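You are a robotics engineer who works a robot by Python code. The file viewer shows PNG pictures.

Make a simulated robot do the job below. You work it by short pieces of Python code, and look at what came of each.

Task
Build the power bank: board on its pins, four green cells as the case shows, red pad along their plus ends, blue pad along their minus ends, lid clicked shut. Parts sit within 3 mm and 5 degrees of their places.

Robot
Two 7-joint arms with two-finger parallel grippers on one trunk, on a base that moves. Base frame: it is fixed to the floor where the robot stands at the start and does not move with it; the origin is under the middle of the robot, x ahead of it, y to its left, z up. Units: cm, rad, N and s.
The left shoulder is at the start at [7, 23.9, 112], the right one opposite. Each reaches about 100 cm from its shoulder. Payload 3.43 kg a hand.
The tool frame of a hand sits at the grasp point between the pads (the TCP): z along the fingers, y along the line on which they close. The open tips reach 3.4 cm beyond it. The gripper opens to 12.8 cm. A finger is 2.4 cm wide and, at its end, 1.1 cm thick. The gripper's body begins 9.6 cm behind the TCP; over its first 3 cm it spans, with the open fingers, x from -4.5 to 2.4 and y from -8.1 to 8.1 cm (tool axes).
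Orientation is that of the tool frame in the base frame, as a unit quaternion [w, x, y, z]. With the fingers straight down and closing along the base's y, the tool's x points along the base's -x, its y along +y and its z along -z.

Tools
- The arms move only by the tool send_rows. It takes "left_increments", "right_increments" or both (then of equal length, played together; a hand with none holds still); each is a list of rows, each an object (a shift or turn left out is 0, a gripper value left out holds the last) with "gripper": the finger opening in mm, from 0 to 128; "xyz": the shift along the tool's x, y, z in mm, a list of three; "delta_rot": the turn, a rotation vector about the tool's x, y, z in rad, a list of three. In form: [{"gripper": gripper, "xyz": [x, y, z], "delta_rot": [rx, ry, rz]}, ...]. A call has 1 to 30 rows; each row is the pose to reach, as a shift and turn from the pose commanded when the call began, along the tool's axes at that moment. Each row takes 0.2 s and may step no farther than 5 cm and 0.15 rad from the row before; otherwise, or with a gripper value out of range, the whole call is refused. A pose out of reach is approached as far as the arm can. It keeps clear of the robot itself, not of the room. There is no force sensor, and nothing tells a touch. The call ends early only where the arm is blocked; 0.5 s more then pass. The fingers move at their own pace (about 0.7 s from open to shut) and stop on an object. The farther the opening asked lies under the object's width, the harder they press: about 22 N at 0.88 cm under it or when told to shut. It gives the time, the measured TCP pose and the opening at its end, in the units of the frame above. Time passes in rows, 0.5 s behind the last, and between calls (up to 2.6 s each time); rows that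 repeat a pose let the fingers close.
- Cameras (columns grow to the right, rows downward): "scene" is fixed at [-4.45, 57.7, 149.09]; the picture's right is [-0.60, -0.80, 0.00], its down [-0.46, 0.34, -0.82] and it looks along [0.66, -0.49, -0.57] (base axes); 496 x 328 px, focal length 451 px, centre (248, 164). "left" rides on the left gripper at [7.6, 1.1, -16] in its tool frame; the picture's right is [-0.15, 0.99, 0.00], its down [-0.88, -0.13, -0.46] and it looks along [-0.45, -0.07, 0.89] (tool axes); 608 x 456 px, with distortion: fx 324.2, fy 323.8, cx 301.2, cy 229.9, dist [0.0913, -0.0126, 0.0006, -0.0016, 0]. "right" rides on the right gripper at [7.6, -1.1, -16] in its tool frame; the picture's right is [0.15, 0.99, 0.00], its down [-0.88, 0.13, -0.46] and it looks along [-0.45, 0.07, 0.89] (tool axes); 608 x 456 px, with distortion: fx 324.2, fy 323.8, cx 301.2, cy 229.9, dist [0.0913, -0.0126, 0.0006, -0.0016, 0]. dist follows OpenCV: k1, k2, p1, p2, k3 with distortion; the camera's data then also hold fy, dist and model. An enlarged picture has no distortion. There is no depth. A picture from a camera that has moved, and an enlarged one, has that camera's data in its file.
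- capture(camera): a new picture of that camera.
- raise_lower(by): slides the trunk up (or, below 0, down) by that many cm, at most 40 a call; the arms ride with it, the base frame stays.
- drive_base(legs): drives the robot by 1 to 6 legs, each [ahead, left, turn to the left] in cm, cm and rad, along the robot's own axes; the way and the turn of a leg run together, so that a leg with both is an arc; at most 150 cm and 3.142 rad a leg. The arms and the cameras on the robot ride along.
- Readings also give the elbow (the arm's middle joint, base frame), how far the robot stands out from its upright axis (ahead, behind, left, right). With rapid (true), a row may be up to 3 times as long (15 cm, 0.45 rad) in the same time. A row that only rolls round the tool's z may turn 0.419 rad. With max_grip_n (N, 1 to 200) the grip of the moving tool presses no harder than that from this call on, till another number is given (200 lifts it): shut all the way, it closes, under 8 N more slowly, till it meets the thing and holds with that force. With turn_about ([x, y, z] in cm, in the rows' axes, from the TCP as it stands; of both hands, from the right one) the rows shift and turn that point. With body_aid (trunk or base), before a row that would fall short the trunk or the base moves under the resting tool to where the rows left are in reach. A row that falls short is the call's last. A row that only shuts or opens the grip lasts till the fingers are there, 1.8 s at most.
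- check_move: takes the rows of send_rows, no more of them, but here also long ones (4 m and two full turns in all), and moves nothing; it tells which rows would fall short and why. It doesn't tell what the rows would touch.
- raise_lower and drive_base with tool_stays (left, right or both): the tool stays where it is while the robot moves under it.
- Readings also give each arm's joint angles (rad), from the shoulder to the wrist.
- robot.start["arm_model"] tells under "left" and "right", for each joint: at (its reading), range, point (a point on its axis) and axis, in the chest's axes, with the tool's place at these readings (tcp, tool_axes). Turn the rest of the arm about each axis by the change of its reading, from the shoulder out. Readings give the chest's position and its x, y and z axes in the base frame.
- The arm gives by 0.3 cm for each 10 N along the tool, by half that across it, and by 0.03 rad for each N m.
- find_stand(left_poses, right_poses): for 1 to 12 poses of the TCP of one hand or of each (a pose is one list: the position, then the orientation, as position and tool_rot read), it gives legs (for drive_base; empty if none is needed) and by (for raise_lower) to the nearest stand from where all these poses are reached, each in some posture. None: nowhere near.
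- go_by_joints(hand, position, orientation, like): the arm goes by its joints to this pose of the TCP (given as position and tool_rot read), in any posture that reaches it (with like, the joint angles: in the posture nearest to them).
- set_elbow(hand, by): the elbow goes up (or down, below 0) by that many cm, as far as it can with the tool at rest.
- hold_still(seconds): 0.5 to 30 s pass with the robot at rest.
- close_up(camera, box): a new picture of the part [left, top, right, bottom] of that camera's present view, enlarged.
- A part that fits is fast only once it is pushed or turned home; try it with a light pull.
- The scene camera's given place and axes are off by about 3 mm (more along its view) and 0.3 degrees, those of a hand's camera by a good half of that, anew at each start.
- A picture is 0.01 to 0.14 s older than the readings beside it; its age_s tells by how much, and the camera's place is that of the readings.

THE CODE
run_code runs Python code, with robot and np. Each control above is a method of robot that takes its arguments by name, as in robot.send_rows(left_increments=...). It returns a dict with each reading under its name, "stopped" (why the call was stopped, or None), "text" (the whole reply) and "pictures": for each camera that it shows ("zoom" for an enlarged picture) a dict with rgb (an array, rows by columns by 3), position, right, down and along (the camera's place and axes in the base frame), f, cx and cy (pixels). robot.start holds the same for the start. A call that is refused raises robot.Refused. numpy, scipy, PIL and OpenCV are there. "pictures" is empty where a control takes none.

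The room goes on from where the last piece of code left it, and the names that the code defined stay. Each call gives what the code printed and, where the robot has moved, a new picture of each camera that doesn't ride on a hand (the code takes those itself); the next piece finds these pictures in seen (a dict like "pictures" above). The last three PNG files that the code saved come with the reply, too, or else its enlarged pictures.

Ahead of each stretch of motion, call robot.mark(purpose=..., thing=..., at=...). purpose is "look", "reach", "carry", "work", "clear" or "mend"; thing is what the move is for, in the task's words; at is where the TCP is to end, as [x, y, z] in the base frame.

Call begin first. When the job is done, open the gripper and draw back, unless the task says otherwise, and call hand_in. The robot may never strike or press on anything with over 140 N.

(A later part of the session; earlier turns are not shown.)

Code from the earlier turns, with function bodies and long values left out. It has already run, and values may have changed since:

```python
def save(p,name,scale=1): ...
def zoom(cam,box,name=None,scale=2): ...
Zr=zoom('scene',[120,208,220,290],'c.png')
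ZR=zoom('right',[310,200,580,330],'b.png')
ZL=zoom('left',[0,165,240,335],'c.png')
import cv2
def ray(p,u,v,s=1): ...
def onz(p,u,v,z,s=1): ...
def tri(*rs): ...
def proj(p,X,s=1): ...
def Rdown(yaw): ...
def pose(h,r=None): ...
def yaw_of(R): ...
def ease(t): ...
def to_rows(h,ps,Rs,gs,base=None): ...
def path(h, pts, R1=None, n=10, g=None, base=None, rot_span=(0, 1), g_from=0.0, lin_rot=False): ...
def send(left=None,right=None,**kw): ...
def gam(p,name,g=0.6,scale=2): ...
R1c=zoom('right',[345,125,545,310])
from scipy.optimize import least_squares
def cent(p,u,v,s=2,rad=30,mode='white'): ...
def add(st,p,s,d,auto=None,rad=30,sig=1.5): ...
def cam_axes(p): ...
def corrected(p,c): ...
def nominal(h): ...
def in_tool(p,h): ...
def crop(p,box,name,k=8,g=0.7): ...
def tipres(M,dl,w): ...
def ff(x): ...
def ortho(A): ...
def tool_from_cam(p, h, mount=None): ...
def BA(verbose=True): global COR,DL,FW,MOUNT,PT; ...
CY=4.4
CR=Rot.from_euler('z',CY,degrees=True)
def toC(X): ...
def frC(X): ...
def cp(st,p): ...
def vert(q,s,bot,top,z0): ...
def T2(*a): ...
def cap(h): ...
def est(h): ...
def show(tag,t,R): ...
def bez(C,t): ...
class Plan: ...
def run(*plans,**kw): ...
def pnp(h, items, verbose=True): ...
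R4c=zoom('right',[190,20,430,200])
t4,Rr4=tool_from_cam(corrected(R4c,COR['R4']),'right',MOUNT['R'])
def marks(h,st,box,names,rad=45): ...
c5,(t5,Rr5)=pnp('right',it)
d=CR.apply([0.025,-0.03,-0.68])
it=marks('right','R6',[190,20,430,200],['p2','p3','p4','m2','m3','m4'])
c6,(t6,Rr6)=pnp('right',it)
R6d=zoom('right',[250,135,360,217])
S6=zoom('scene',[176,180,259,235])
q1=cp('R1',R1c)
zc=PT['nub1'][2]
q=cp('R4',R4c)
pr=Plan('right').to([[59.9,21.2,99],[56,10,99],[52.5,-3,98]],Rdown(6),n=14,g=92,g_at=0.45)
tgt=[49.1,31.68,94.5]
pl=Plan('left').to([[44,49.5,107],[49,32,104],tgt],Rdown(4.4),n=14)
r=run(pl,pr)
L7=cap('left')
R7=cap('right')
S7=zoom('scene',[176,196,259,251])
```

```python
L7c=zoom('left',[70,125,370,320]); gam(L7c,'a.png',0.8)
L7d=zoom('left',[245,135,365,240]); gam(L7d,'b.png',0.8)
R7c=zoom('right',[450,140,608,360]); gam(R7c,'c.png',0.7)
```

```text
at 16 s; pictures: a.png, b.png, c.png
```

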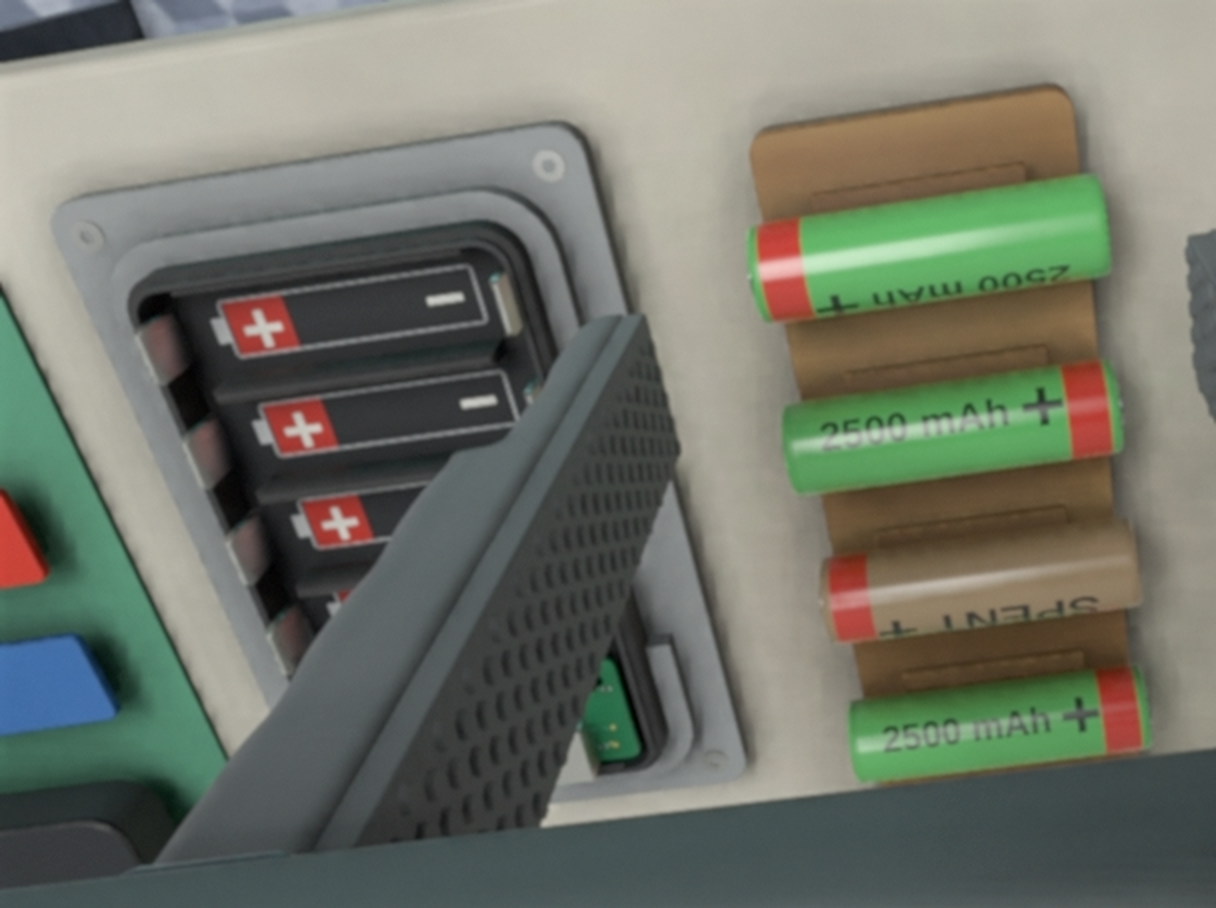

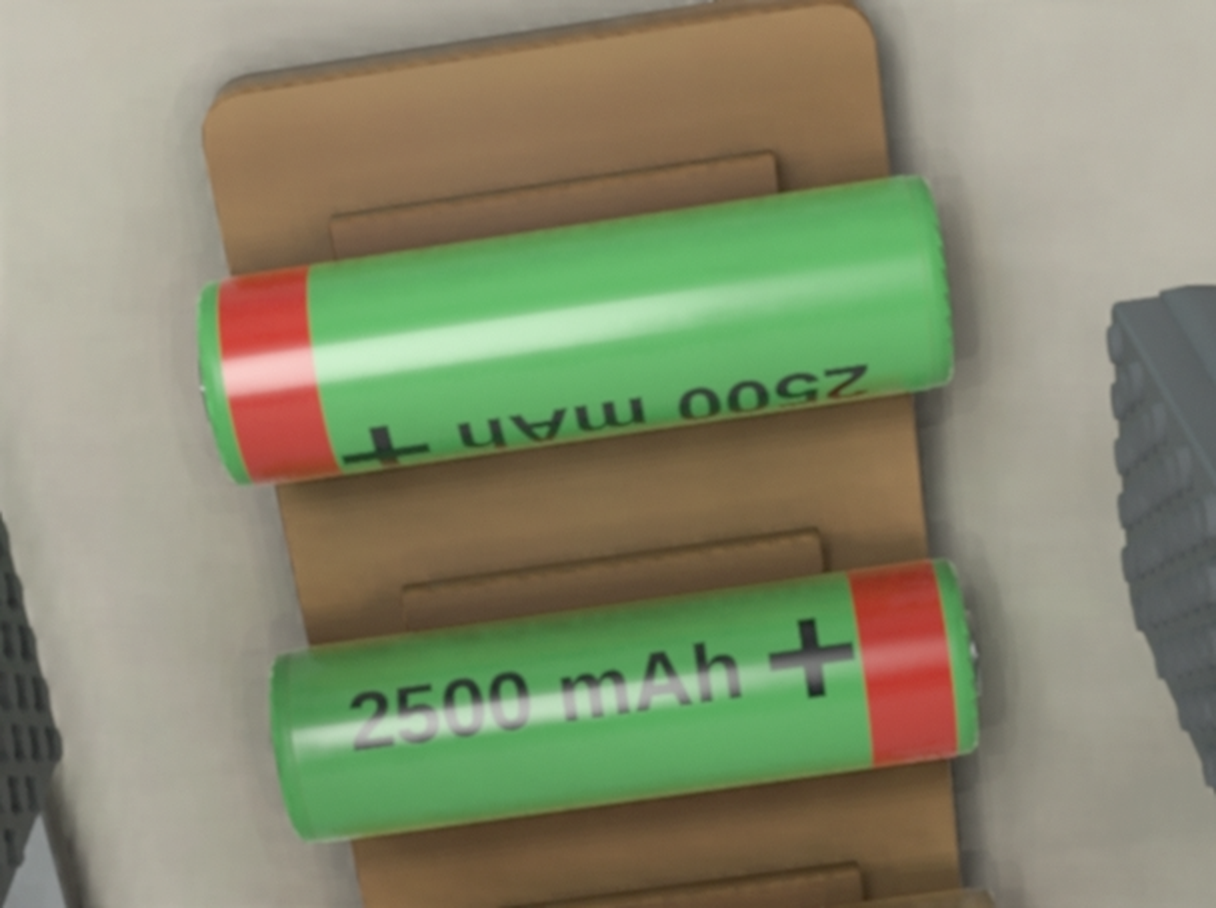

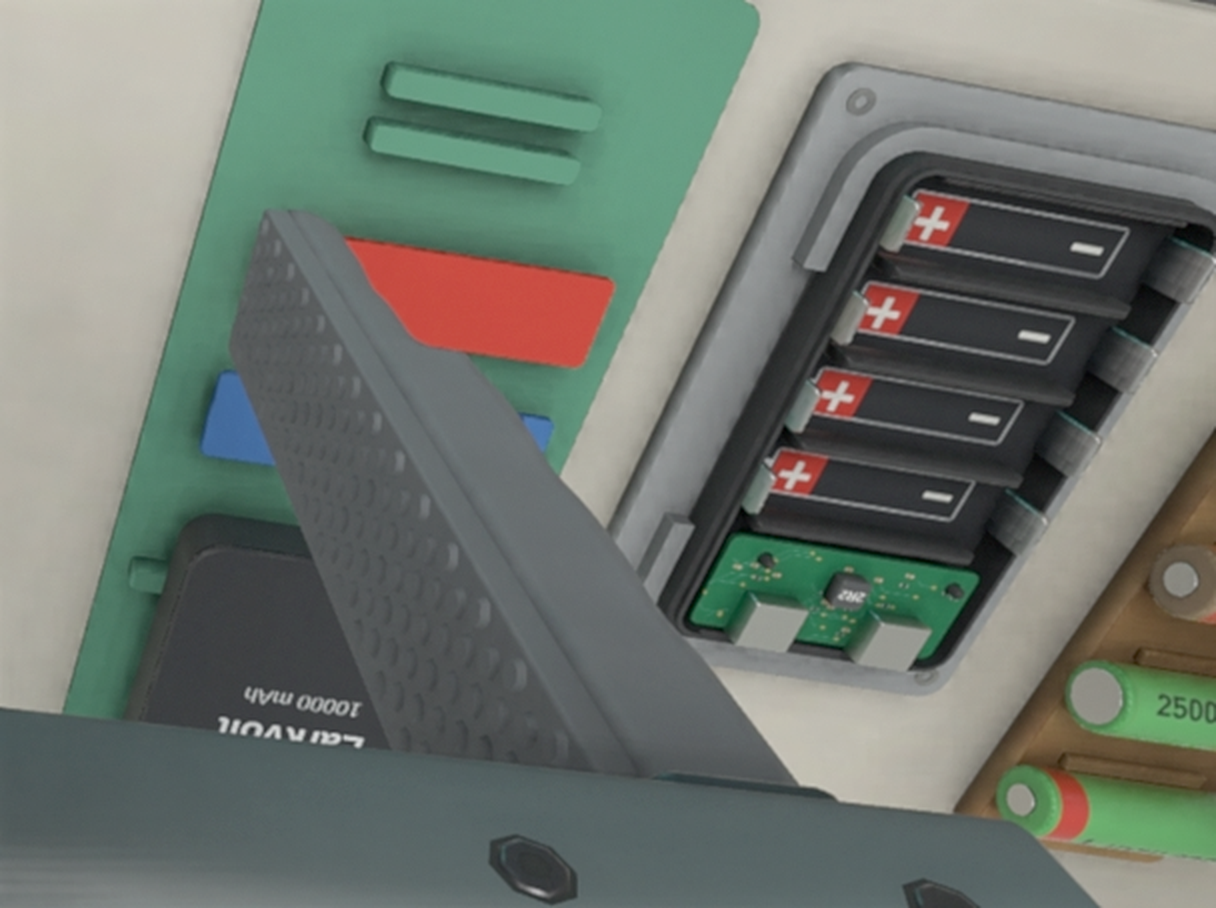

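```python
add('L7',L7c,2,dict(p1=(263,327),p2=(303,427),p3=(338,521),m1=(446,299),m2=(478,402)),'white',28)
add('L7',L7c,2,dict(sNR=(89,235),sNL=(548,165),sFL=(713,759),g4=(1080,715)))
add('L7',L7d,2,dict(g2=(811,657)))
add('R7',R7c,2,dict(p1=(931,222),p2=(882,312),p3=(836,396),p4=(795,475),m1=(1087,248),m2=(1034,337),m3=(984,419),m4=(937,496)),'white',24)
add('R7',R7c,2,dict(sNR=(861,101),sFL=(923,677),nub3=(1180,579),min4=(1097,696),nub5=(1022,798)))
add('S',Zr,2,dict(g2=(492,389),g4=(336,228)),sig=2)
add('R0',ZR,2,dict(g2=(1056,524)))
add('R1',R1c,2,dict(g4=(1113,892)))
add('L0',ZL,2,dict(g4=(1008,553)))
BA()
CO=np.mean([PT[k] for k in ('sNL','sNR','sFL','sFR')],0); CO[2]=0; print(CO)
for k in ('p1','m1','p4','m4','postL','postR','sNL','sNR','sFL','sFR'): print(k,toC(PT[k]))
for k in ('nub1','nub3','min4','g2','g4'): print(k,PT[k])
zc=np.mean([PT[k][2] for k in ('nub1','nub3','min4')])
print('nub5',onz(cp('R7',R7c),1022,798,zc,2))
def cylfit(views,x0,r=None):
    def f(x):
        a=np.array([x[0],x[4] if len(x)>4 else 31.7,x[1]]); d=np.array([-np.sin(x[2]),np.cos(x[2]),0]); out=[]
        for q,s,pts in views:
            for u,v in pts:
                o,e=ray(q,u,v,s); n=np.cross(e,d); n/=np.linalg.norm(n); out.append(abs((o-a)@n)-x[3])
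        return out
    s=least_squares(f,x0); return s.x,s.fun
q7=cp('L7',L7d); qs=cp('S',Zr); q1=cp('R1',R1c)
print(cylfit([(q7,2,[(308,267),(880,180),(340,472),(912,391)]),(qs,2,[(540,456),(700,366),(590,527),(740,440)])],[49.1,86.6,.07,.9]))
print(cylfit([(q7,2,[(310,648),(848,572),(355,836),(874,766)]),(qs,2,[(470,370),(620,281),(497,441),(670,341)])],[52.6,86.6,.07,.9]))
for uv in [(207,385),(944,280),(277,750),(968,655),(978,652)]: print(onz(q7,*uv,zc,2),onz(q7,*uv,zc+0.8,2))
t7,Rl7=tool_from_cam(cp('L7',L7c),'left',MOUNT['L']); show('tool',t7,Rl7)
```

```text
mount S [-0.06  -0.291 -0.004] [ 0.2    0.035 -0.194]
mount L [ 0.075  0.089 -0.09 ] [-0.125  0.029 -0.009]
mount R [ 0.085 -0.041  0.064] [-0.221 -0.002  0.079]
L0 [0.014 0.012 0.004] [-0.027  0.003 -0.016]
L1 [-0.01   0.024  0.047] [-0.043  0.042  0.042]
L4 [0.001 0.026 0.028] [-0.036  0.042 -0.008]
L7 [ 0.038  0.038 -0.061] [-0.063  0.002  0.007]
R0 [-0.015  0.001 -0.027] [-0.035 -0.01   0.041]
R1 [ 0.004 -0.069  0.027] [ 0.083  0.013 -0.029]
R4 [ 0.04  -0.042 -0.05 ] [ 0.042  0.08  -0.045]
R7 [-0.032 -0.013  0.029] [-0.013 -0.034 -0.168]
S [-0. -0. -0.] [ 0.  0. -0.]
rms 1.4270698212724182 0.11684534806291241 1.1551472926743687
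  big S postL [ 0.659 -3.133]
  big S uLnl [3.716 0.166]
  big L1 postR [ 0.065 -3.288]
  big L1 ribFL [0.121 7.874]
  big L1 ribFRb [-2.411 -2.634]
  big R4 postR [-0.37   3.111]
  big S g2 [5.99  1.606]
  big xt R1 [-1.7   -0.145]
  big xt R1 [ 0.225 -0.41 ]
  big xt L1 [-0.235 -1.02 ]
  big xt L1 [0.046 0.792]
[54.711 20.804  0.   ]
p1 [-4.788 -1.814 85.57 ]
m1 [-4.852  1.867 85.568]
p4 [ 1.806 -1.819 85.568]
m4 [ 1.731  1.865 85.564]
postL [ 3.685  2.725 86.268]
postR [ 3.678 -2.184 86.274]
sNL [-7.048  4.528 85.375]
sNR [-7.041 -4.496 85.375]
sFL [ 7.043  4.504 85.374]
sFR [ 7.047 -4.536 85.378]
nub1 [49.38  28.41  86.494]
nub3 [56.549 29.033 86.397]
min4 [60.18  29.247 86.464]
g2 [52.114 33.648 87.179]
g4 [59.31  34.203 87.164]
nub5 [63.747 29.509 86.452]
(array([49.136, 86.505,  0.071,  0.949]), array([-0.056, -0.009, -0.027, -0.046,  0.062,  0.012,  0.009,  0.056]))
(array([52.807, 86.395,  0.083,  0.911]), array([ 0.014, -0.004, -0.007,  0.019, -0.047,  0.035, -0.014,  0.003]))
[49.389 28.402 86.452] [49.131 28.525 87.252]
[48.904 34.973 86.452] [48.662 34.879 87.252]
[53.027 28.594 86.452] [52.648 28.711 87.252]
[52.518 35.157 86.452] [52.157 35.057 87.252]
[52.495 35.251 86.452] [52.134 35.148 87.252]
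tool [49.231 31.607 94.499] yaw 4.37 z axis [1.3 4.2]
at 16 s; pictures: none, as the robot has not moved
```

```python
CELL={1:(49.14,31.70),2:(52.78,31.89),4:(59.94,32.44),5:(63.5,32.79)}
SLOT={1:-4.86,2:-2.65,3:-0.44,4:1.77}
def est2(h):
    # camera-based tool pose
    return est(h)
g=np.array([*CELL[1],90.27])
pl=Plan('left',(t7,Rl7)).to([g+[0,0,1.5],g],Rdown(4.3),n=6).grip(56,1)
robot.mark(purpose='reach',thing='green cell',at=g.tolist())
r=run(pl)
L8=zoom('left',[216,130,386,257],'a.png')
if 6.1<r['left_opening']<6.6:
    tgt=frC([SLOT[1],0.05,92.0])
    pl=Plan('left').to([g+[0,0,5.5],tgt+[0,0,4.5],tgt],Rdown(CY),n=11)
    robot.mark(purpose='carry',thing='green cell',at=tgt.tolist())
    run(pl)
    L9=zoom('left',[186,100,416,300]); gam(L9,'b.png',0.7)
    R9=zoom('right',[490,150,608,300]); gam(R9,'c.png',0.7)
```

```text
t 17.9 stopped None
left [49.28 31.57 90.4 ] yaw 4.24 z axis [   -2.1     1.9 -1000. ] open 6.43
 aim [49.14 31.7  90.27] yaw 4.30 z axis [-0. -0.]
 cam [49.147 31.832 90.416] yaw 4.36 z axis [-2.8  5.7]
t 20.5 stopped None
left [49.89 20.23 91.95] yaw 4.36 z axis [   2.5  -13.9 -999.9] open 6.42
 aim [49.862 20.481 92.   ] yaw 4.40 z axis [-0. -0.]
 cam [49.762 20.406 91.816] yaw 4.30 z axis [  6.3 -11.1]
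at 21 s; pictures: scene, a.png, b.png, c.png
```

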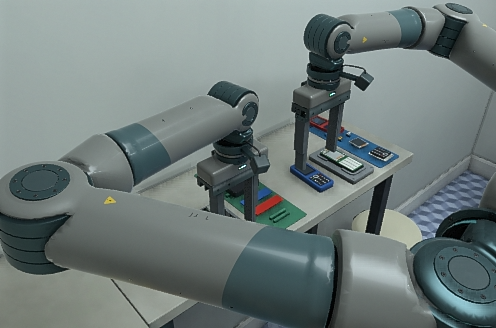

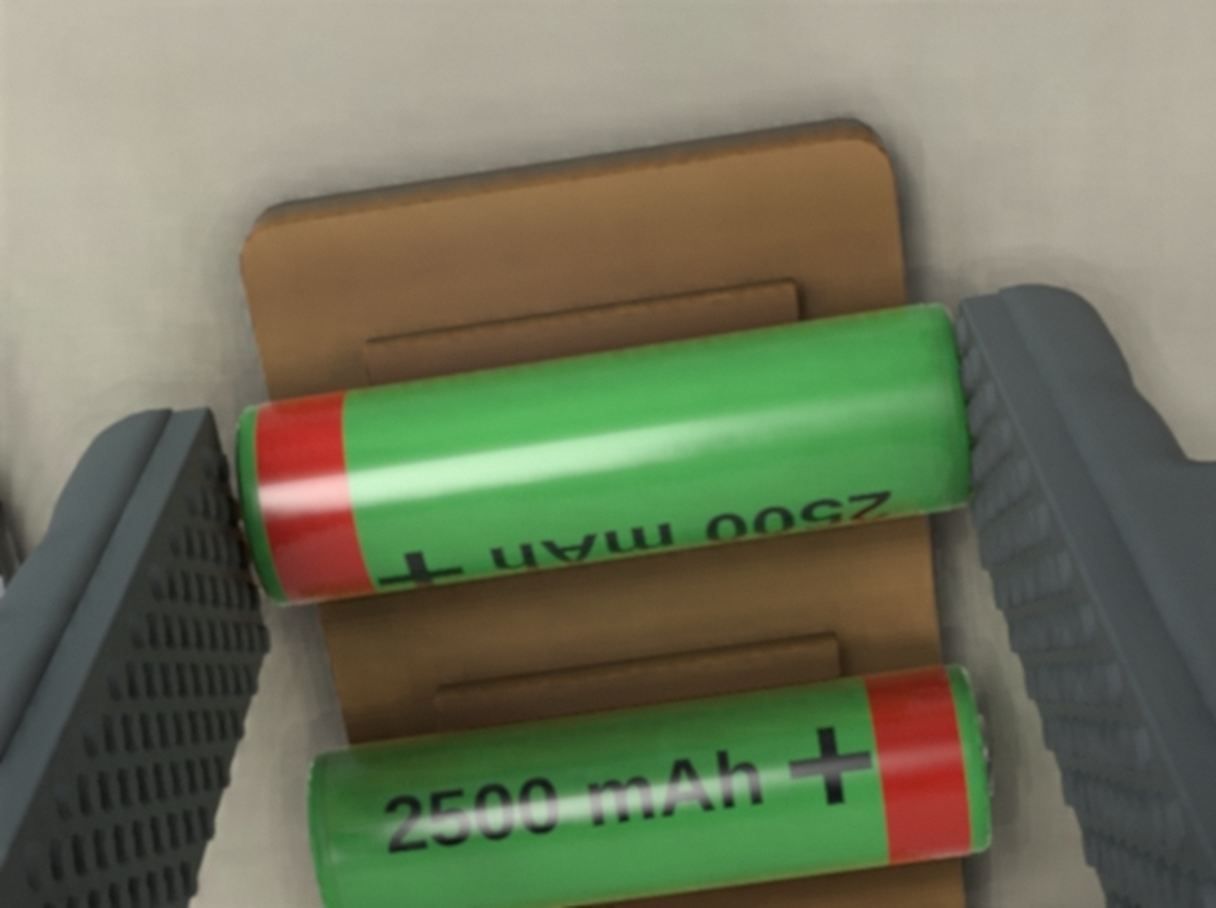

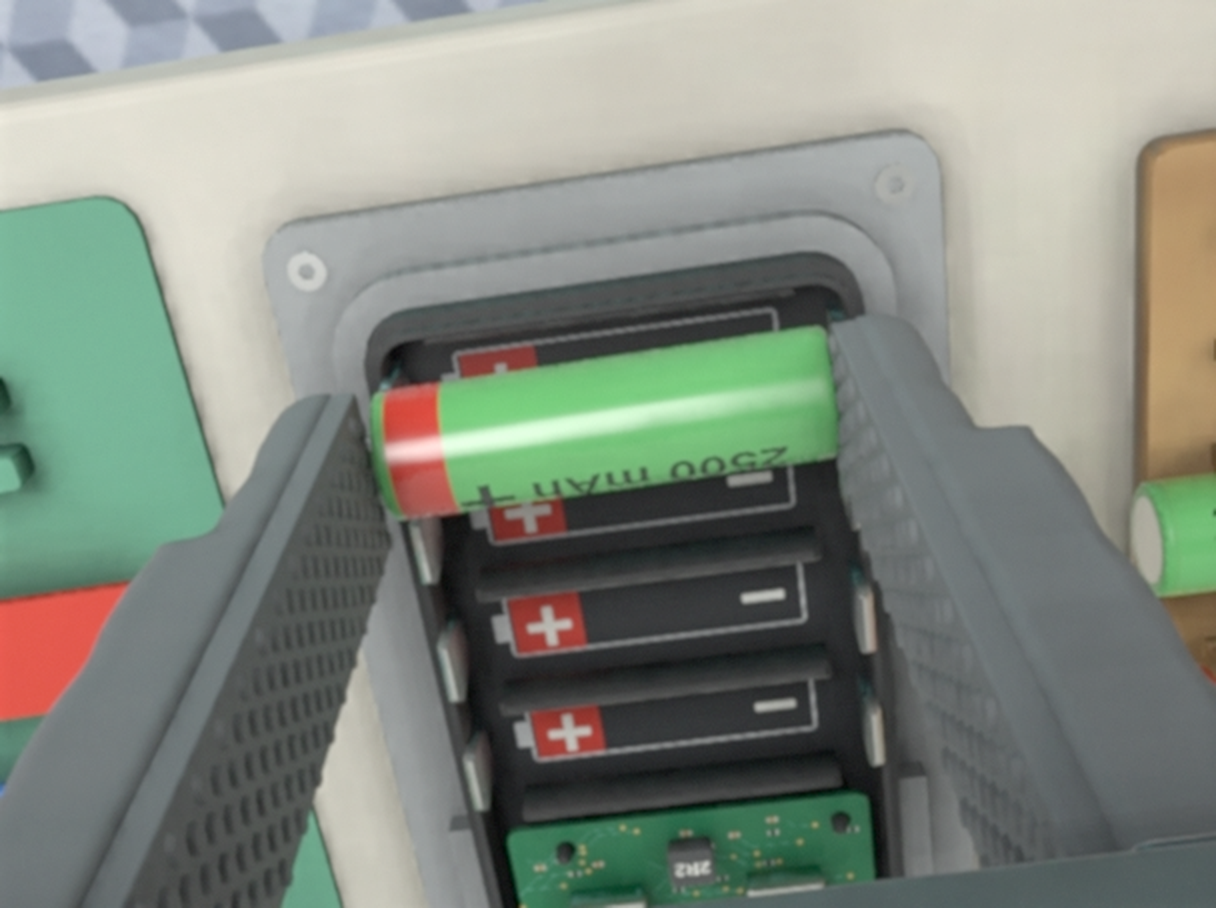

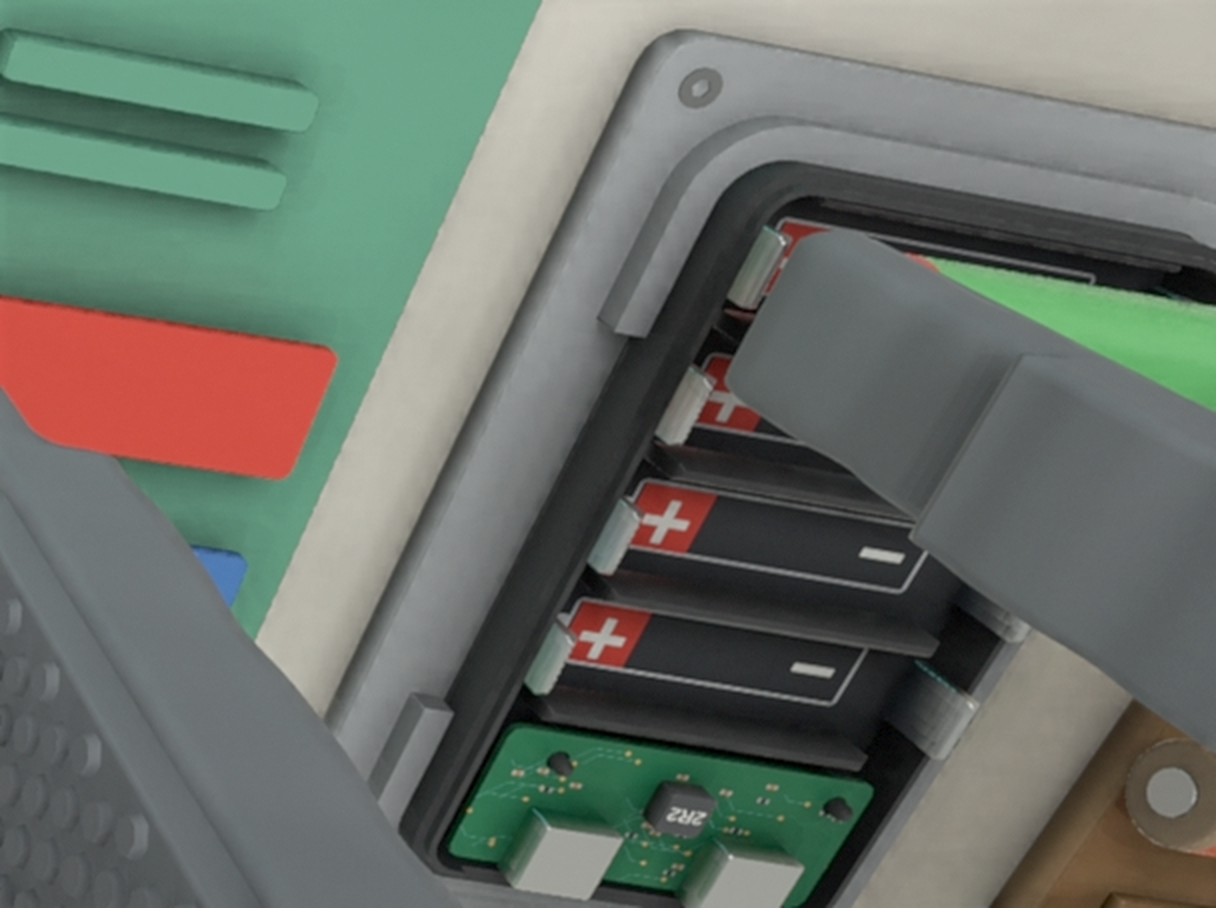

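```python
it=[(L9,2,PT['sNR'],307,271),(L9,2,PT['sNL'],895,184)]+[(L9,2,PT[k],*cent(L9,u,v,2,34)) for k,(u,v) in dict(p3=(548,625),p4=(570,733),m3=(763,596),m4=(775,705),m2=(750,479)).items()]
c9,(t9,Rl9)=pnp('left',it); show('tool',t9,Rl9); print('tips mid in case',toC(t9+Rl9.apply([0,0,3.4])))
def cell_in_tool(p,h,pts,s=2,r=0.92,zfix=None):
    q=corrected(in_tool(p,h),MOUNT[h[0].upper()])
    def f(x):
        a=np.array([x[0],0,x[1]]); d=np.array([np.sin(x[2]),np.cos(x[2]),0]); out=[]
        for u,v in pts:
            o,e=ray(q,u,v,s); n=np.cross(e,d); n/=np.linalg.norm(n); out.append((abs((o-a)@n)-r)/0.01)
        if zfix: out.append((x[1]-zfix)/0.03)
        return out
    s_=least_squares(f,[0,3.9,0]); return s_.x,np.round(s_.fun,1)
x,e=cell_in_tool(L8,'left',[(344,391),(900,307),(377,595),(928,515)],zfix=3.93); print(x,e)
print('cell axis in case',toC(t9+Rl9.apply([x[0],0,x[1]])))
```

```text
pnp d [-0.074  0.076 -0.005] [-0.108 -0.052 -0.003] res [ 0.7 -0.5 -0.3 -0.6 -0.3  0.8  0.4  0.1 -0.6  0.3  0.3 -0.2 -0.4  0.4]
tool [49.851 20.31  91.87 ] yaw 4.28 z axis [  8.1 -12. ]
tips mid in case [-4.86  -0.163 88.471]
[0.007 3.891 0.009] [ 2.3  2.2  2.4  2.3 -1.3]
cell axis in case [-4.863 -0.169 87.979]
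at 21 s; pictures: none, as the robot has not moved
```

```python
d=CR.apply([0.0,0.17,-0.1])
pl=Plan('left',(t9,Rl9)).to(t9+d,n=2)
robot.mark(purpose='carry',thing='green cell',at=(t9+d).tolist())
run(pl)
def track(h,box,ref,half=22):
    # ref: list of (old picture, name, u, v): find the same patches in a new enlarged picture
    p=zoom(h,box); q=corrected(p,MOUNT[h[0].upper()]); items=[]
    for p0,k,u,v in ref:
        x,y=int(round(u/2)),int(round(v/2)); hw=half//2+2
        T=p0['rgb'][y-hw:y+hw,x-hw:x+hw]; U,V=proj(q,PT[k],1)[0]; X,Y=int(U),int(V); m=hw+12
        if min(X,Y)<m: continue
        W=p['rgb'][Y-m:Y+m,X-m:X+m]
        if W.shape[:2]!=(2*m,2*m): continue
        S=cv2.matchTemplate(W,T,cv2.TM_CCOEFF_NORMED); S=cv2.resize(S,None,fx=8,fy=8,interpolation=cv2.INTER_CUBIC)
        _,mx,_,(a,b)=cv2.minMaxLoc(S); a=(a+.5)/8-.5; b=(b+.5)/8-.5
        if mx>0.7: items.append((p,2,PT[k],2*(X-m+a+hw+(u/2-x)),2*(Y-m+b+hw+(v/2-y))))
    return p,items
REF9=[(L9,k,a[3],a[4]) for k,a in zip(['sNR','sNL','p3','p4','m3','m4'],it)]
L10,it10=track('left',[186,100,416,300],REF9,40); gam(L10,'a.png',0.7)
c10,(t10,Rl10)=pnp('left',it10); show('tool',t10,Rl10); print(len(it10),'cell',toC(t10+Rl10.apply([0,0,3.9])))
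```

```text
t 21.3 stopped None
left [49.8  20.48 91.83] yaw 4.24 z axis [   2.5  -13.9 -999.9] open 6.42
 aim [49.837 20.48  91.77 ] yaw 4.28 z axis [  8.1 -12. ]
 cam [49.803 20.708 91.706] yaw 4.38 z axis [  5.1 -11. ]
pnp d [-0.219  0.067  0.009] [-0.105 -0.146  0.036] res [ 0.8 -0.4 -0.2 -0.5 -0.4  0.8  0.4  0.1 -0.8  0.3 -0.1  0.1]
tool [49.877 20.439 91.746] yaw 4.29 z axis [  6.8 -13.1]
6 cell [-4.825 -0.047 87.846]
at 21 s; pictures: scene, a.png
```

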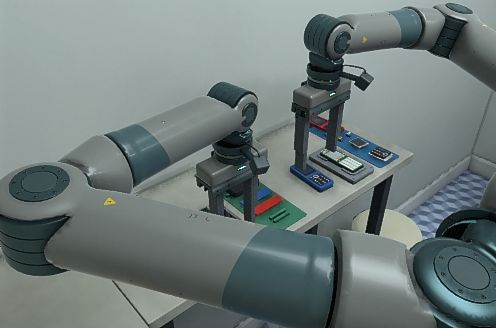

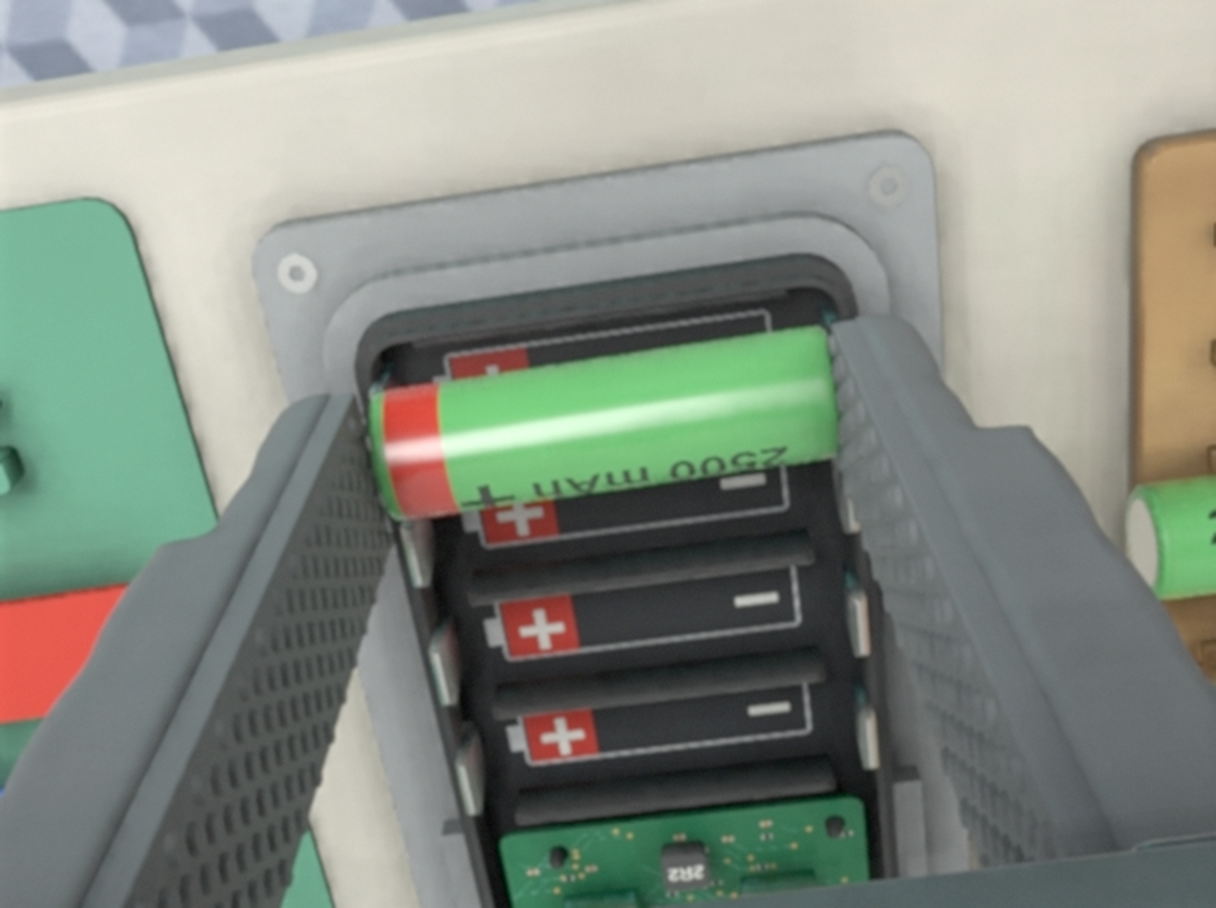

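```python
def pnp(h,items,verbose=True):
    c0=MOUNT[h[0].upper()]
    def f(c):
        e=[(proj(corrected(p,c),X,s)[0]-[u,v])/0.7 for p,s,X,u,v in items]
        return np.r_[np.ravel(e),(c-c0)/np.array([.12]*3+[.0015]*3)]
    s=least_squares(f,c0,loss='soft_l1',f_scale=2)
    if verbose: print('pnp d',(s.x-c0)[:3],np.degrees((s.x-c0)[3:]),'res',np.round(s.fun[:-6]*.7,1))
    return s.x,tool_from_cam(corrected(items[0][0],s.x),h,c0)
d=CR.apply([-0.035,0.045,-1.42])
pl=Plan('left',(t10,Rl10)).to([t10+d*[1,1,0.1],t10+d],n=5)
robot.mark(purpose='carry',thing='green cell',at=(t10+d).tolist())
run(pl)
L11,it11=track('left',[186,100,416,300],REF9,40); gam(L11,'a.png',0.7)
c11,(t11,Rl11)=pnp('left',it11); show('tool',t11,Rl11); print(len(it11),'cell',toC(t11+Rl11.apply([0,0,3.9])))
R11=zoom('right',[490,150,608,300]); gam(R11,'b.png',0.7)
L11b=zoom('left',[216,130,386,257],'c.png')
```

```text
t 22.7 stopped None
left [49.81 20.63 90.62] yaw 4.24 z axis [   2.4  -11.9 -999.9] open 6.42
 aim [49.839 20.481 90.326] yaw 4.29 z axis [  6.8 -13.1]
 cam [49.796 20.52  90.688] yaw 4.26 z axis [  5.3 -10.5]
pnp d [-0.061 -0.04   0.16 ] [-0.044  0.045 -0.065] res [-0.  -1.  -1.9 -0.   0.9  0.1  1.  -0.1 -0.2  0.4  0.   0.6]
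tool [49.843 20.468 90.533] yaw 4.34 z axis [  6.1 -10.3]
6 cell [-4.859 -0.004 86.634]
at 23 s; pictures: scene, a.png, b.png, c.png
```

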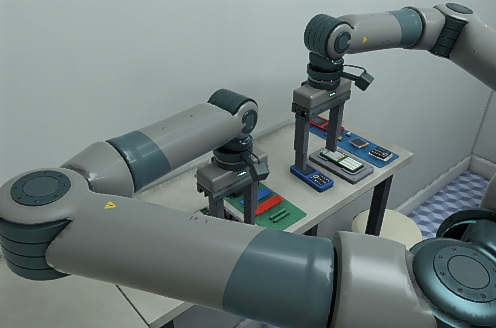

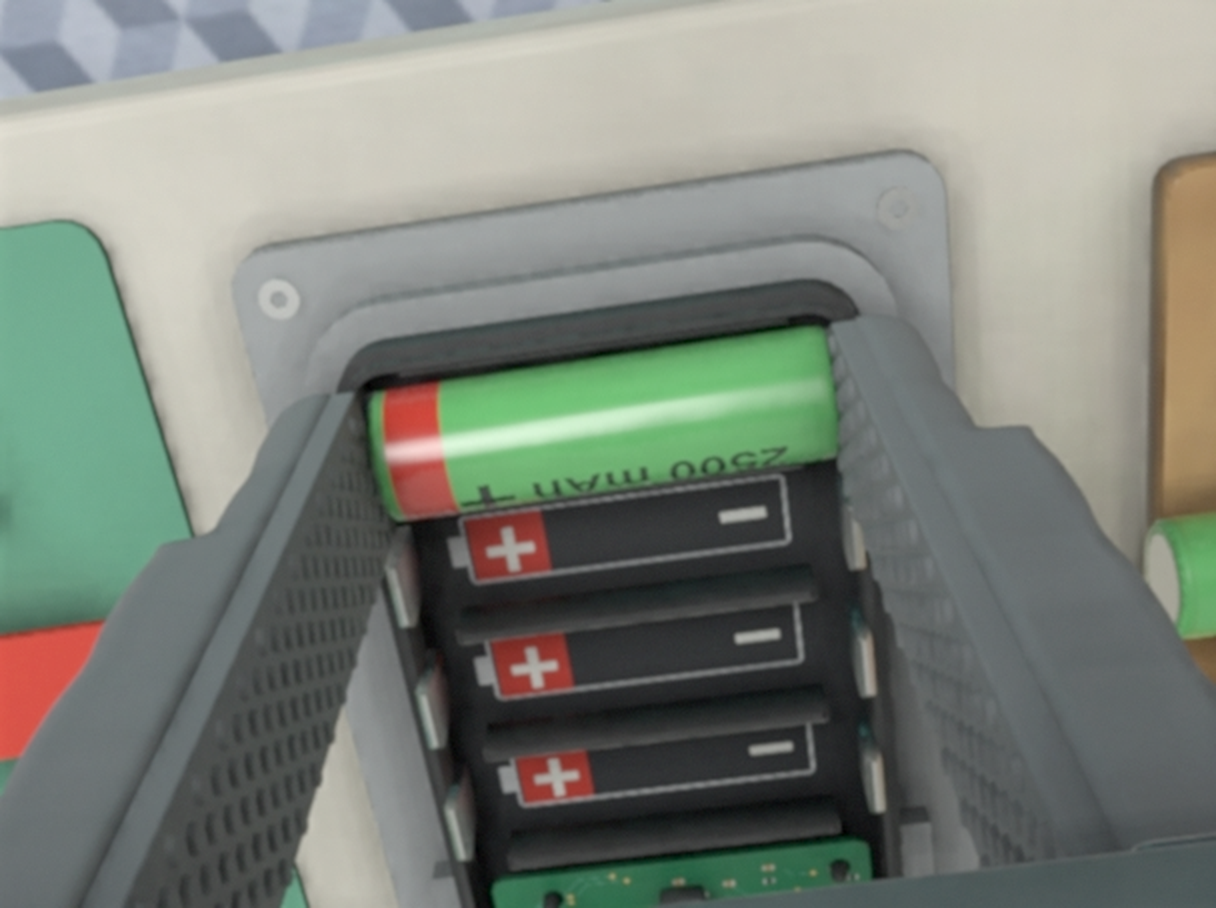

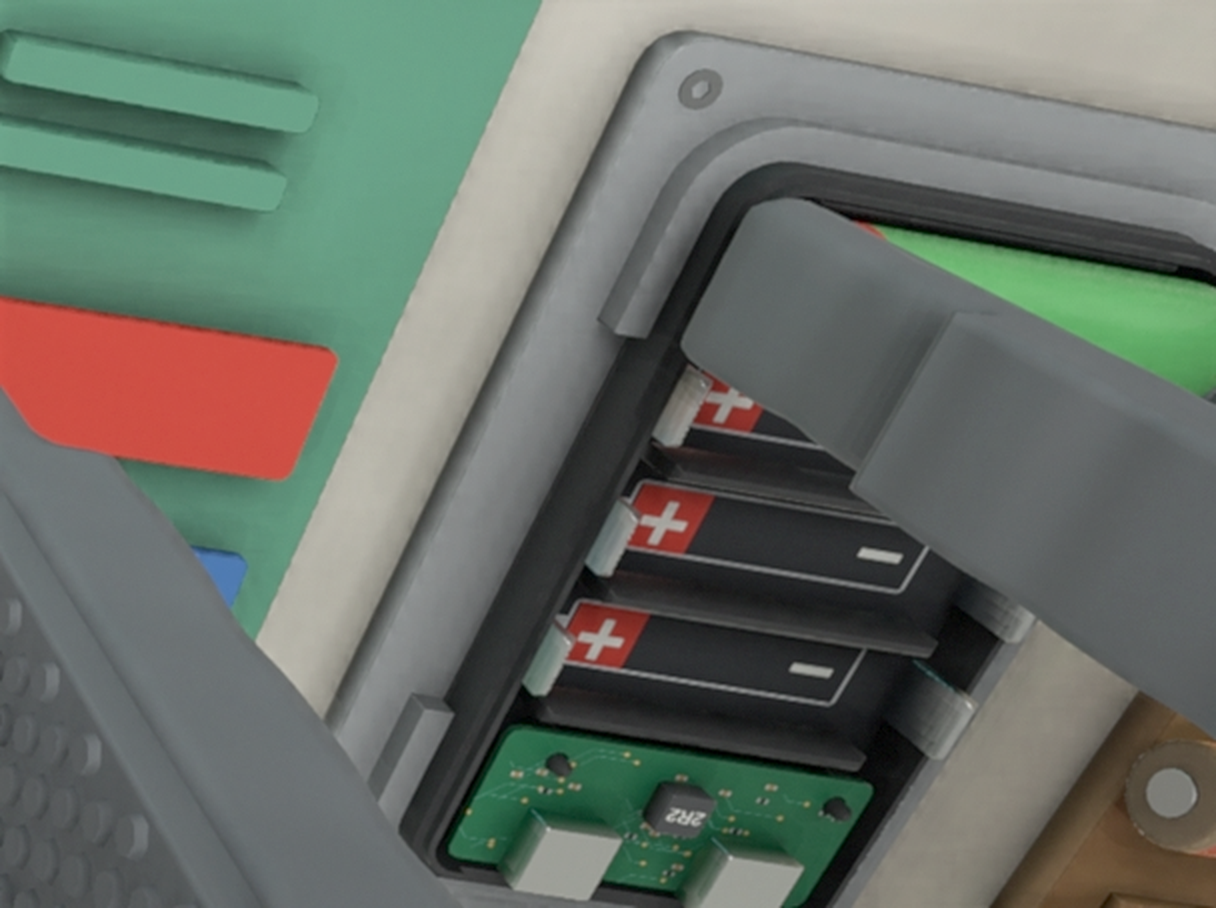

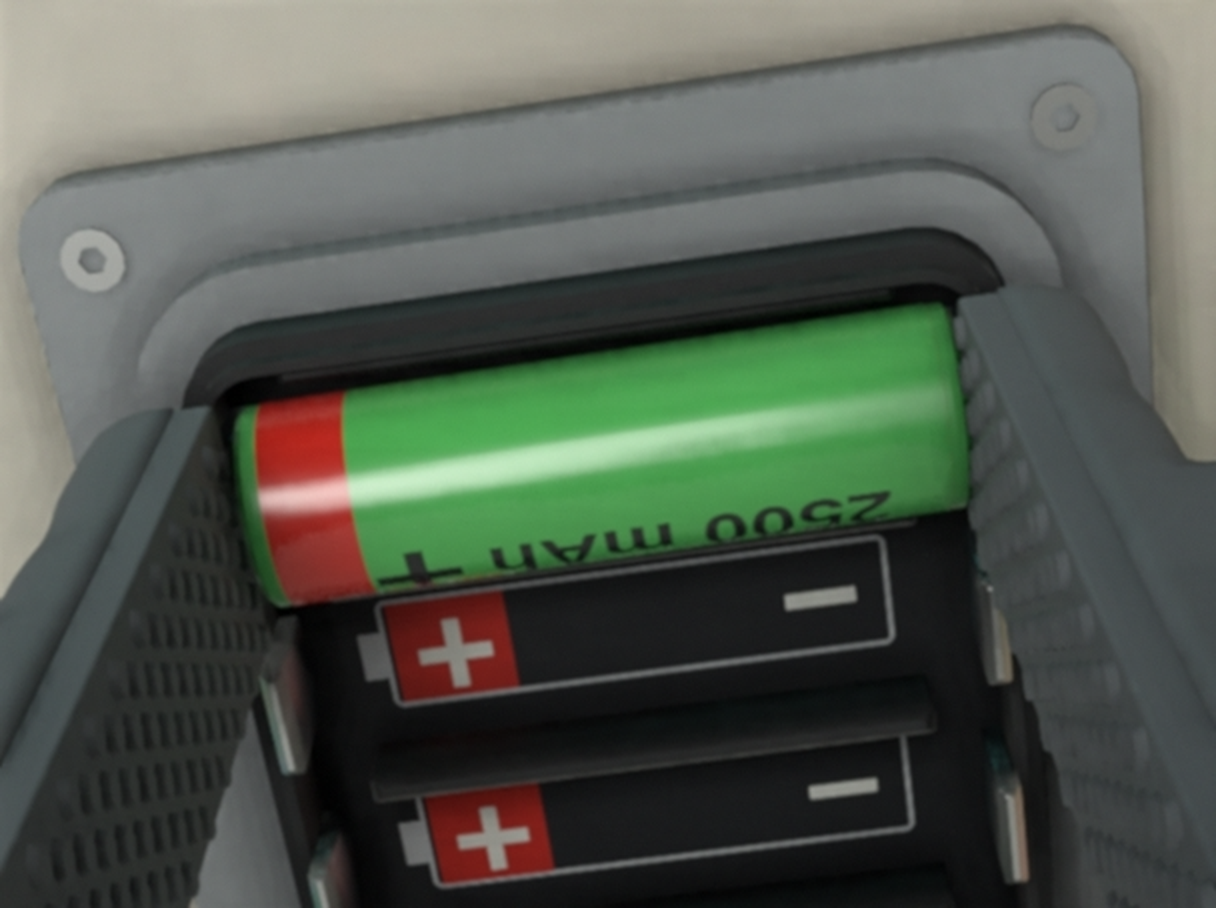

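```python
# the commanded pose lies about 0.15 cm under the held one
st=(t11+[0,0,-0.12],Rl11)
g=np.array([*CELL[2],90.25])
pl=Plan('left',st).grip(80,1).to([t11+[0,0,5],g+[0,0,5.5],g],Rdown(4.3),n=11)
robot.mark(purpose='reach',thing='green cell',at=g.tolist())
run(pl)
L12=zoom('left',[40,80,400,300]); gam(L12,'a.png',0.8)
R12=zoom('right',[490,150,608,300]); gam(R12,'b.png',0.7)
L12b=zoom('left',[216,130,386,257],'c.png')
```

```text
t 25.8 stopped None
left [52.76 31.98 90.21] yaw 4.24 z axis [    0.1    -2.  -1000. ] open 7.98
 aim [52.78 31.89 90.25] yaw 4.30 z axis [-0. -0.]
 cam [52.697 32.013 90.148] yaw 4.18 z axis [ 2.3 -0.3]
at 26 s; pictures: scene, a.png, b.png, c.png
```

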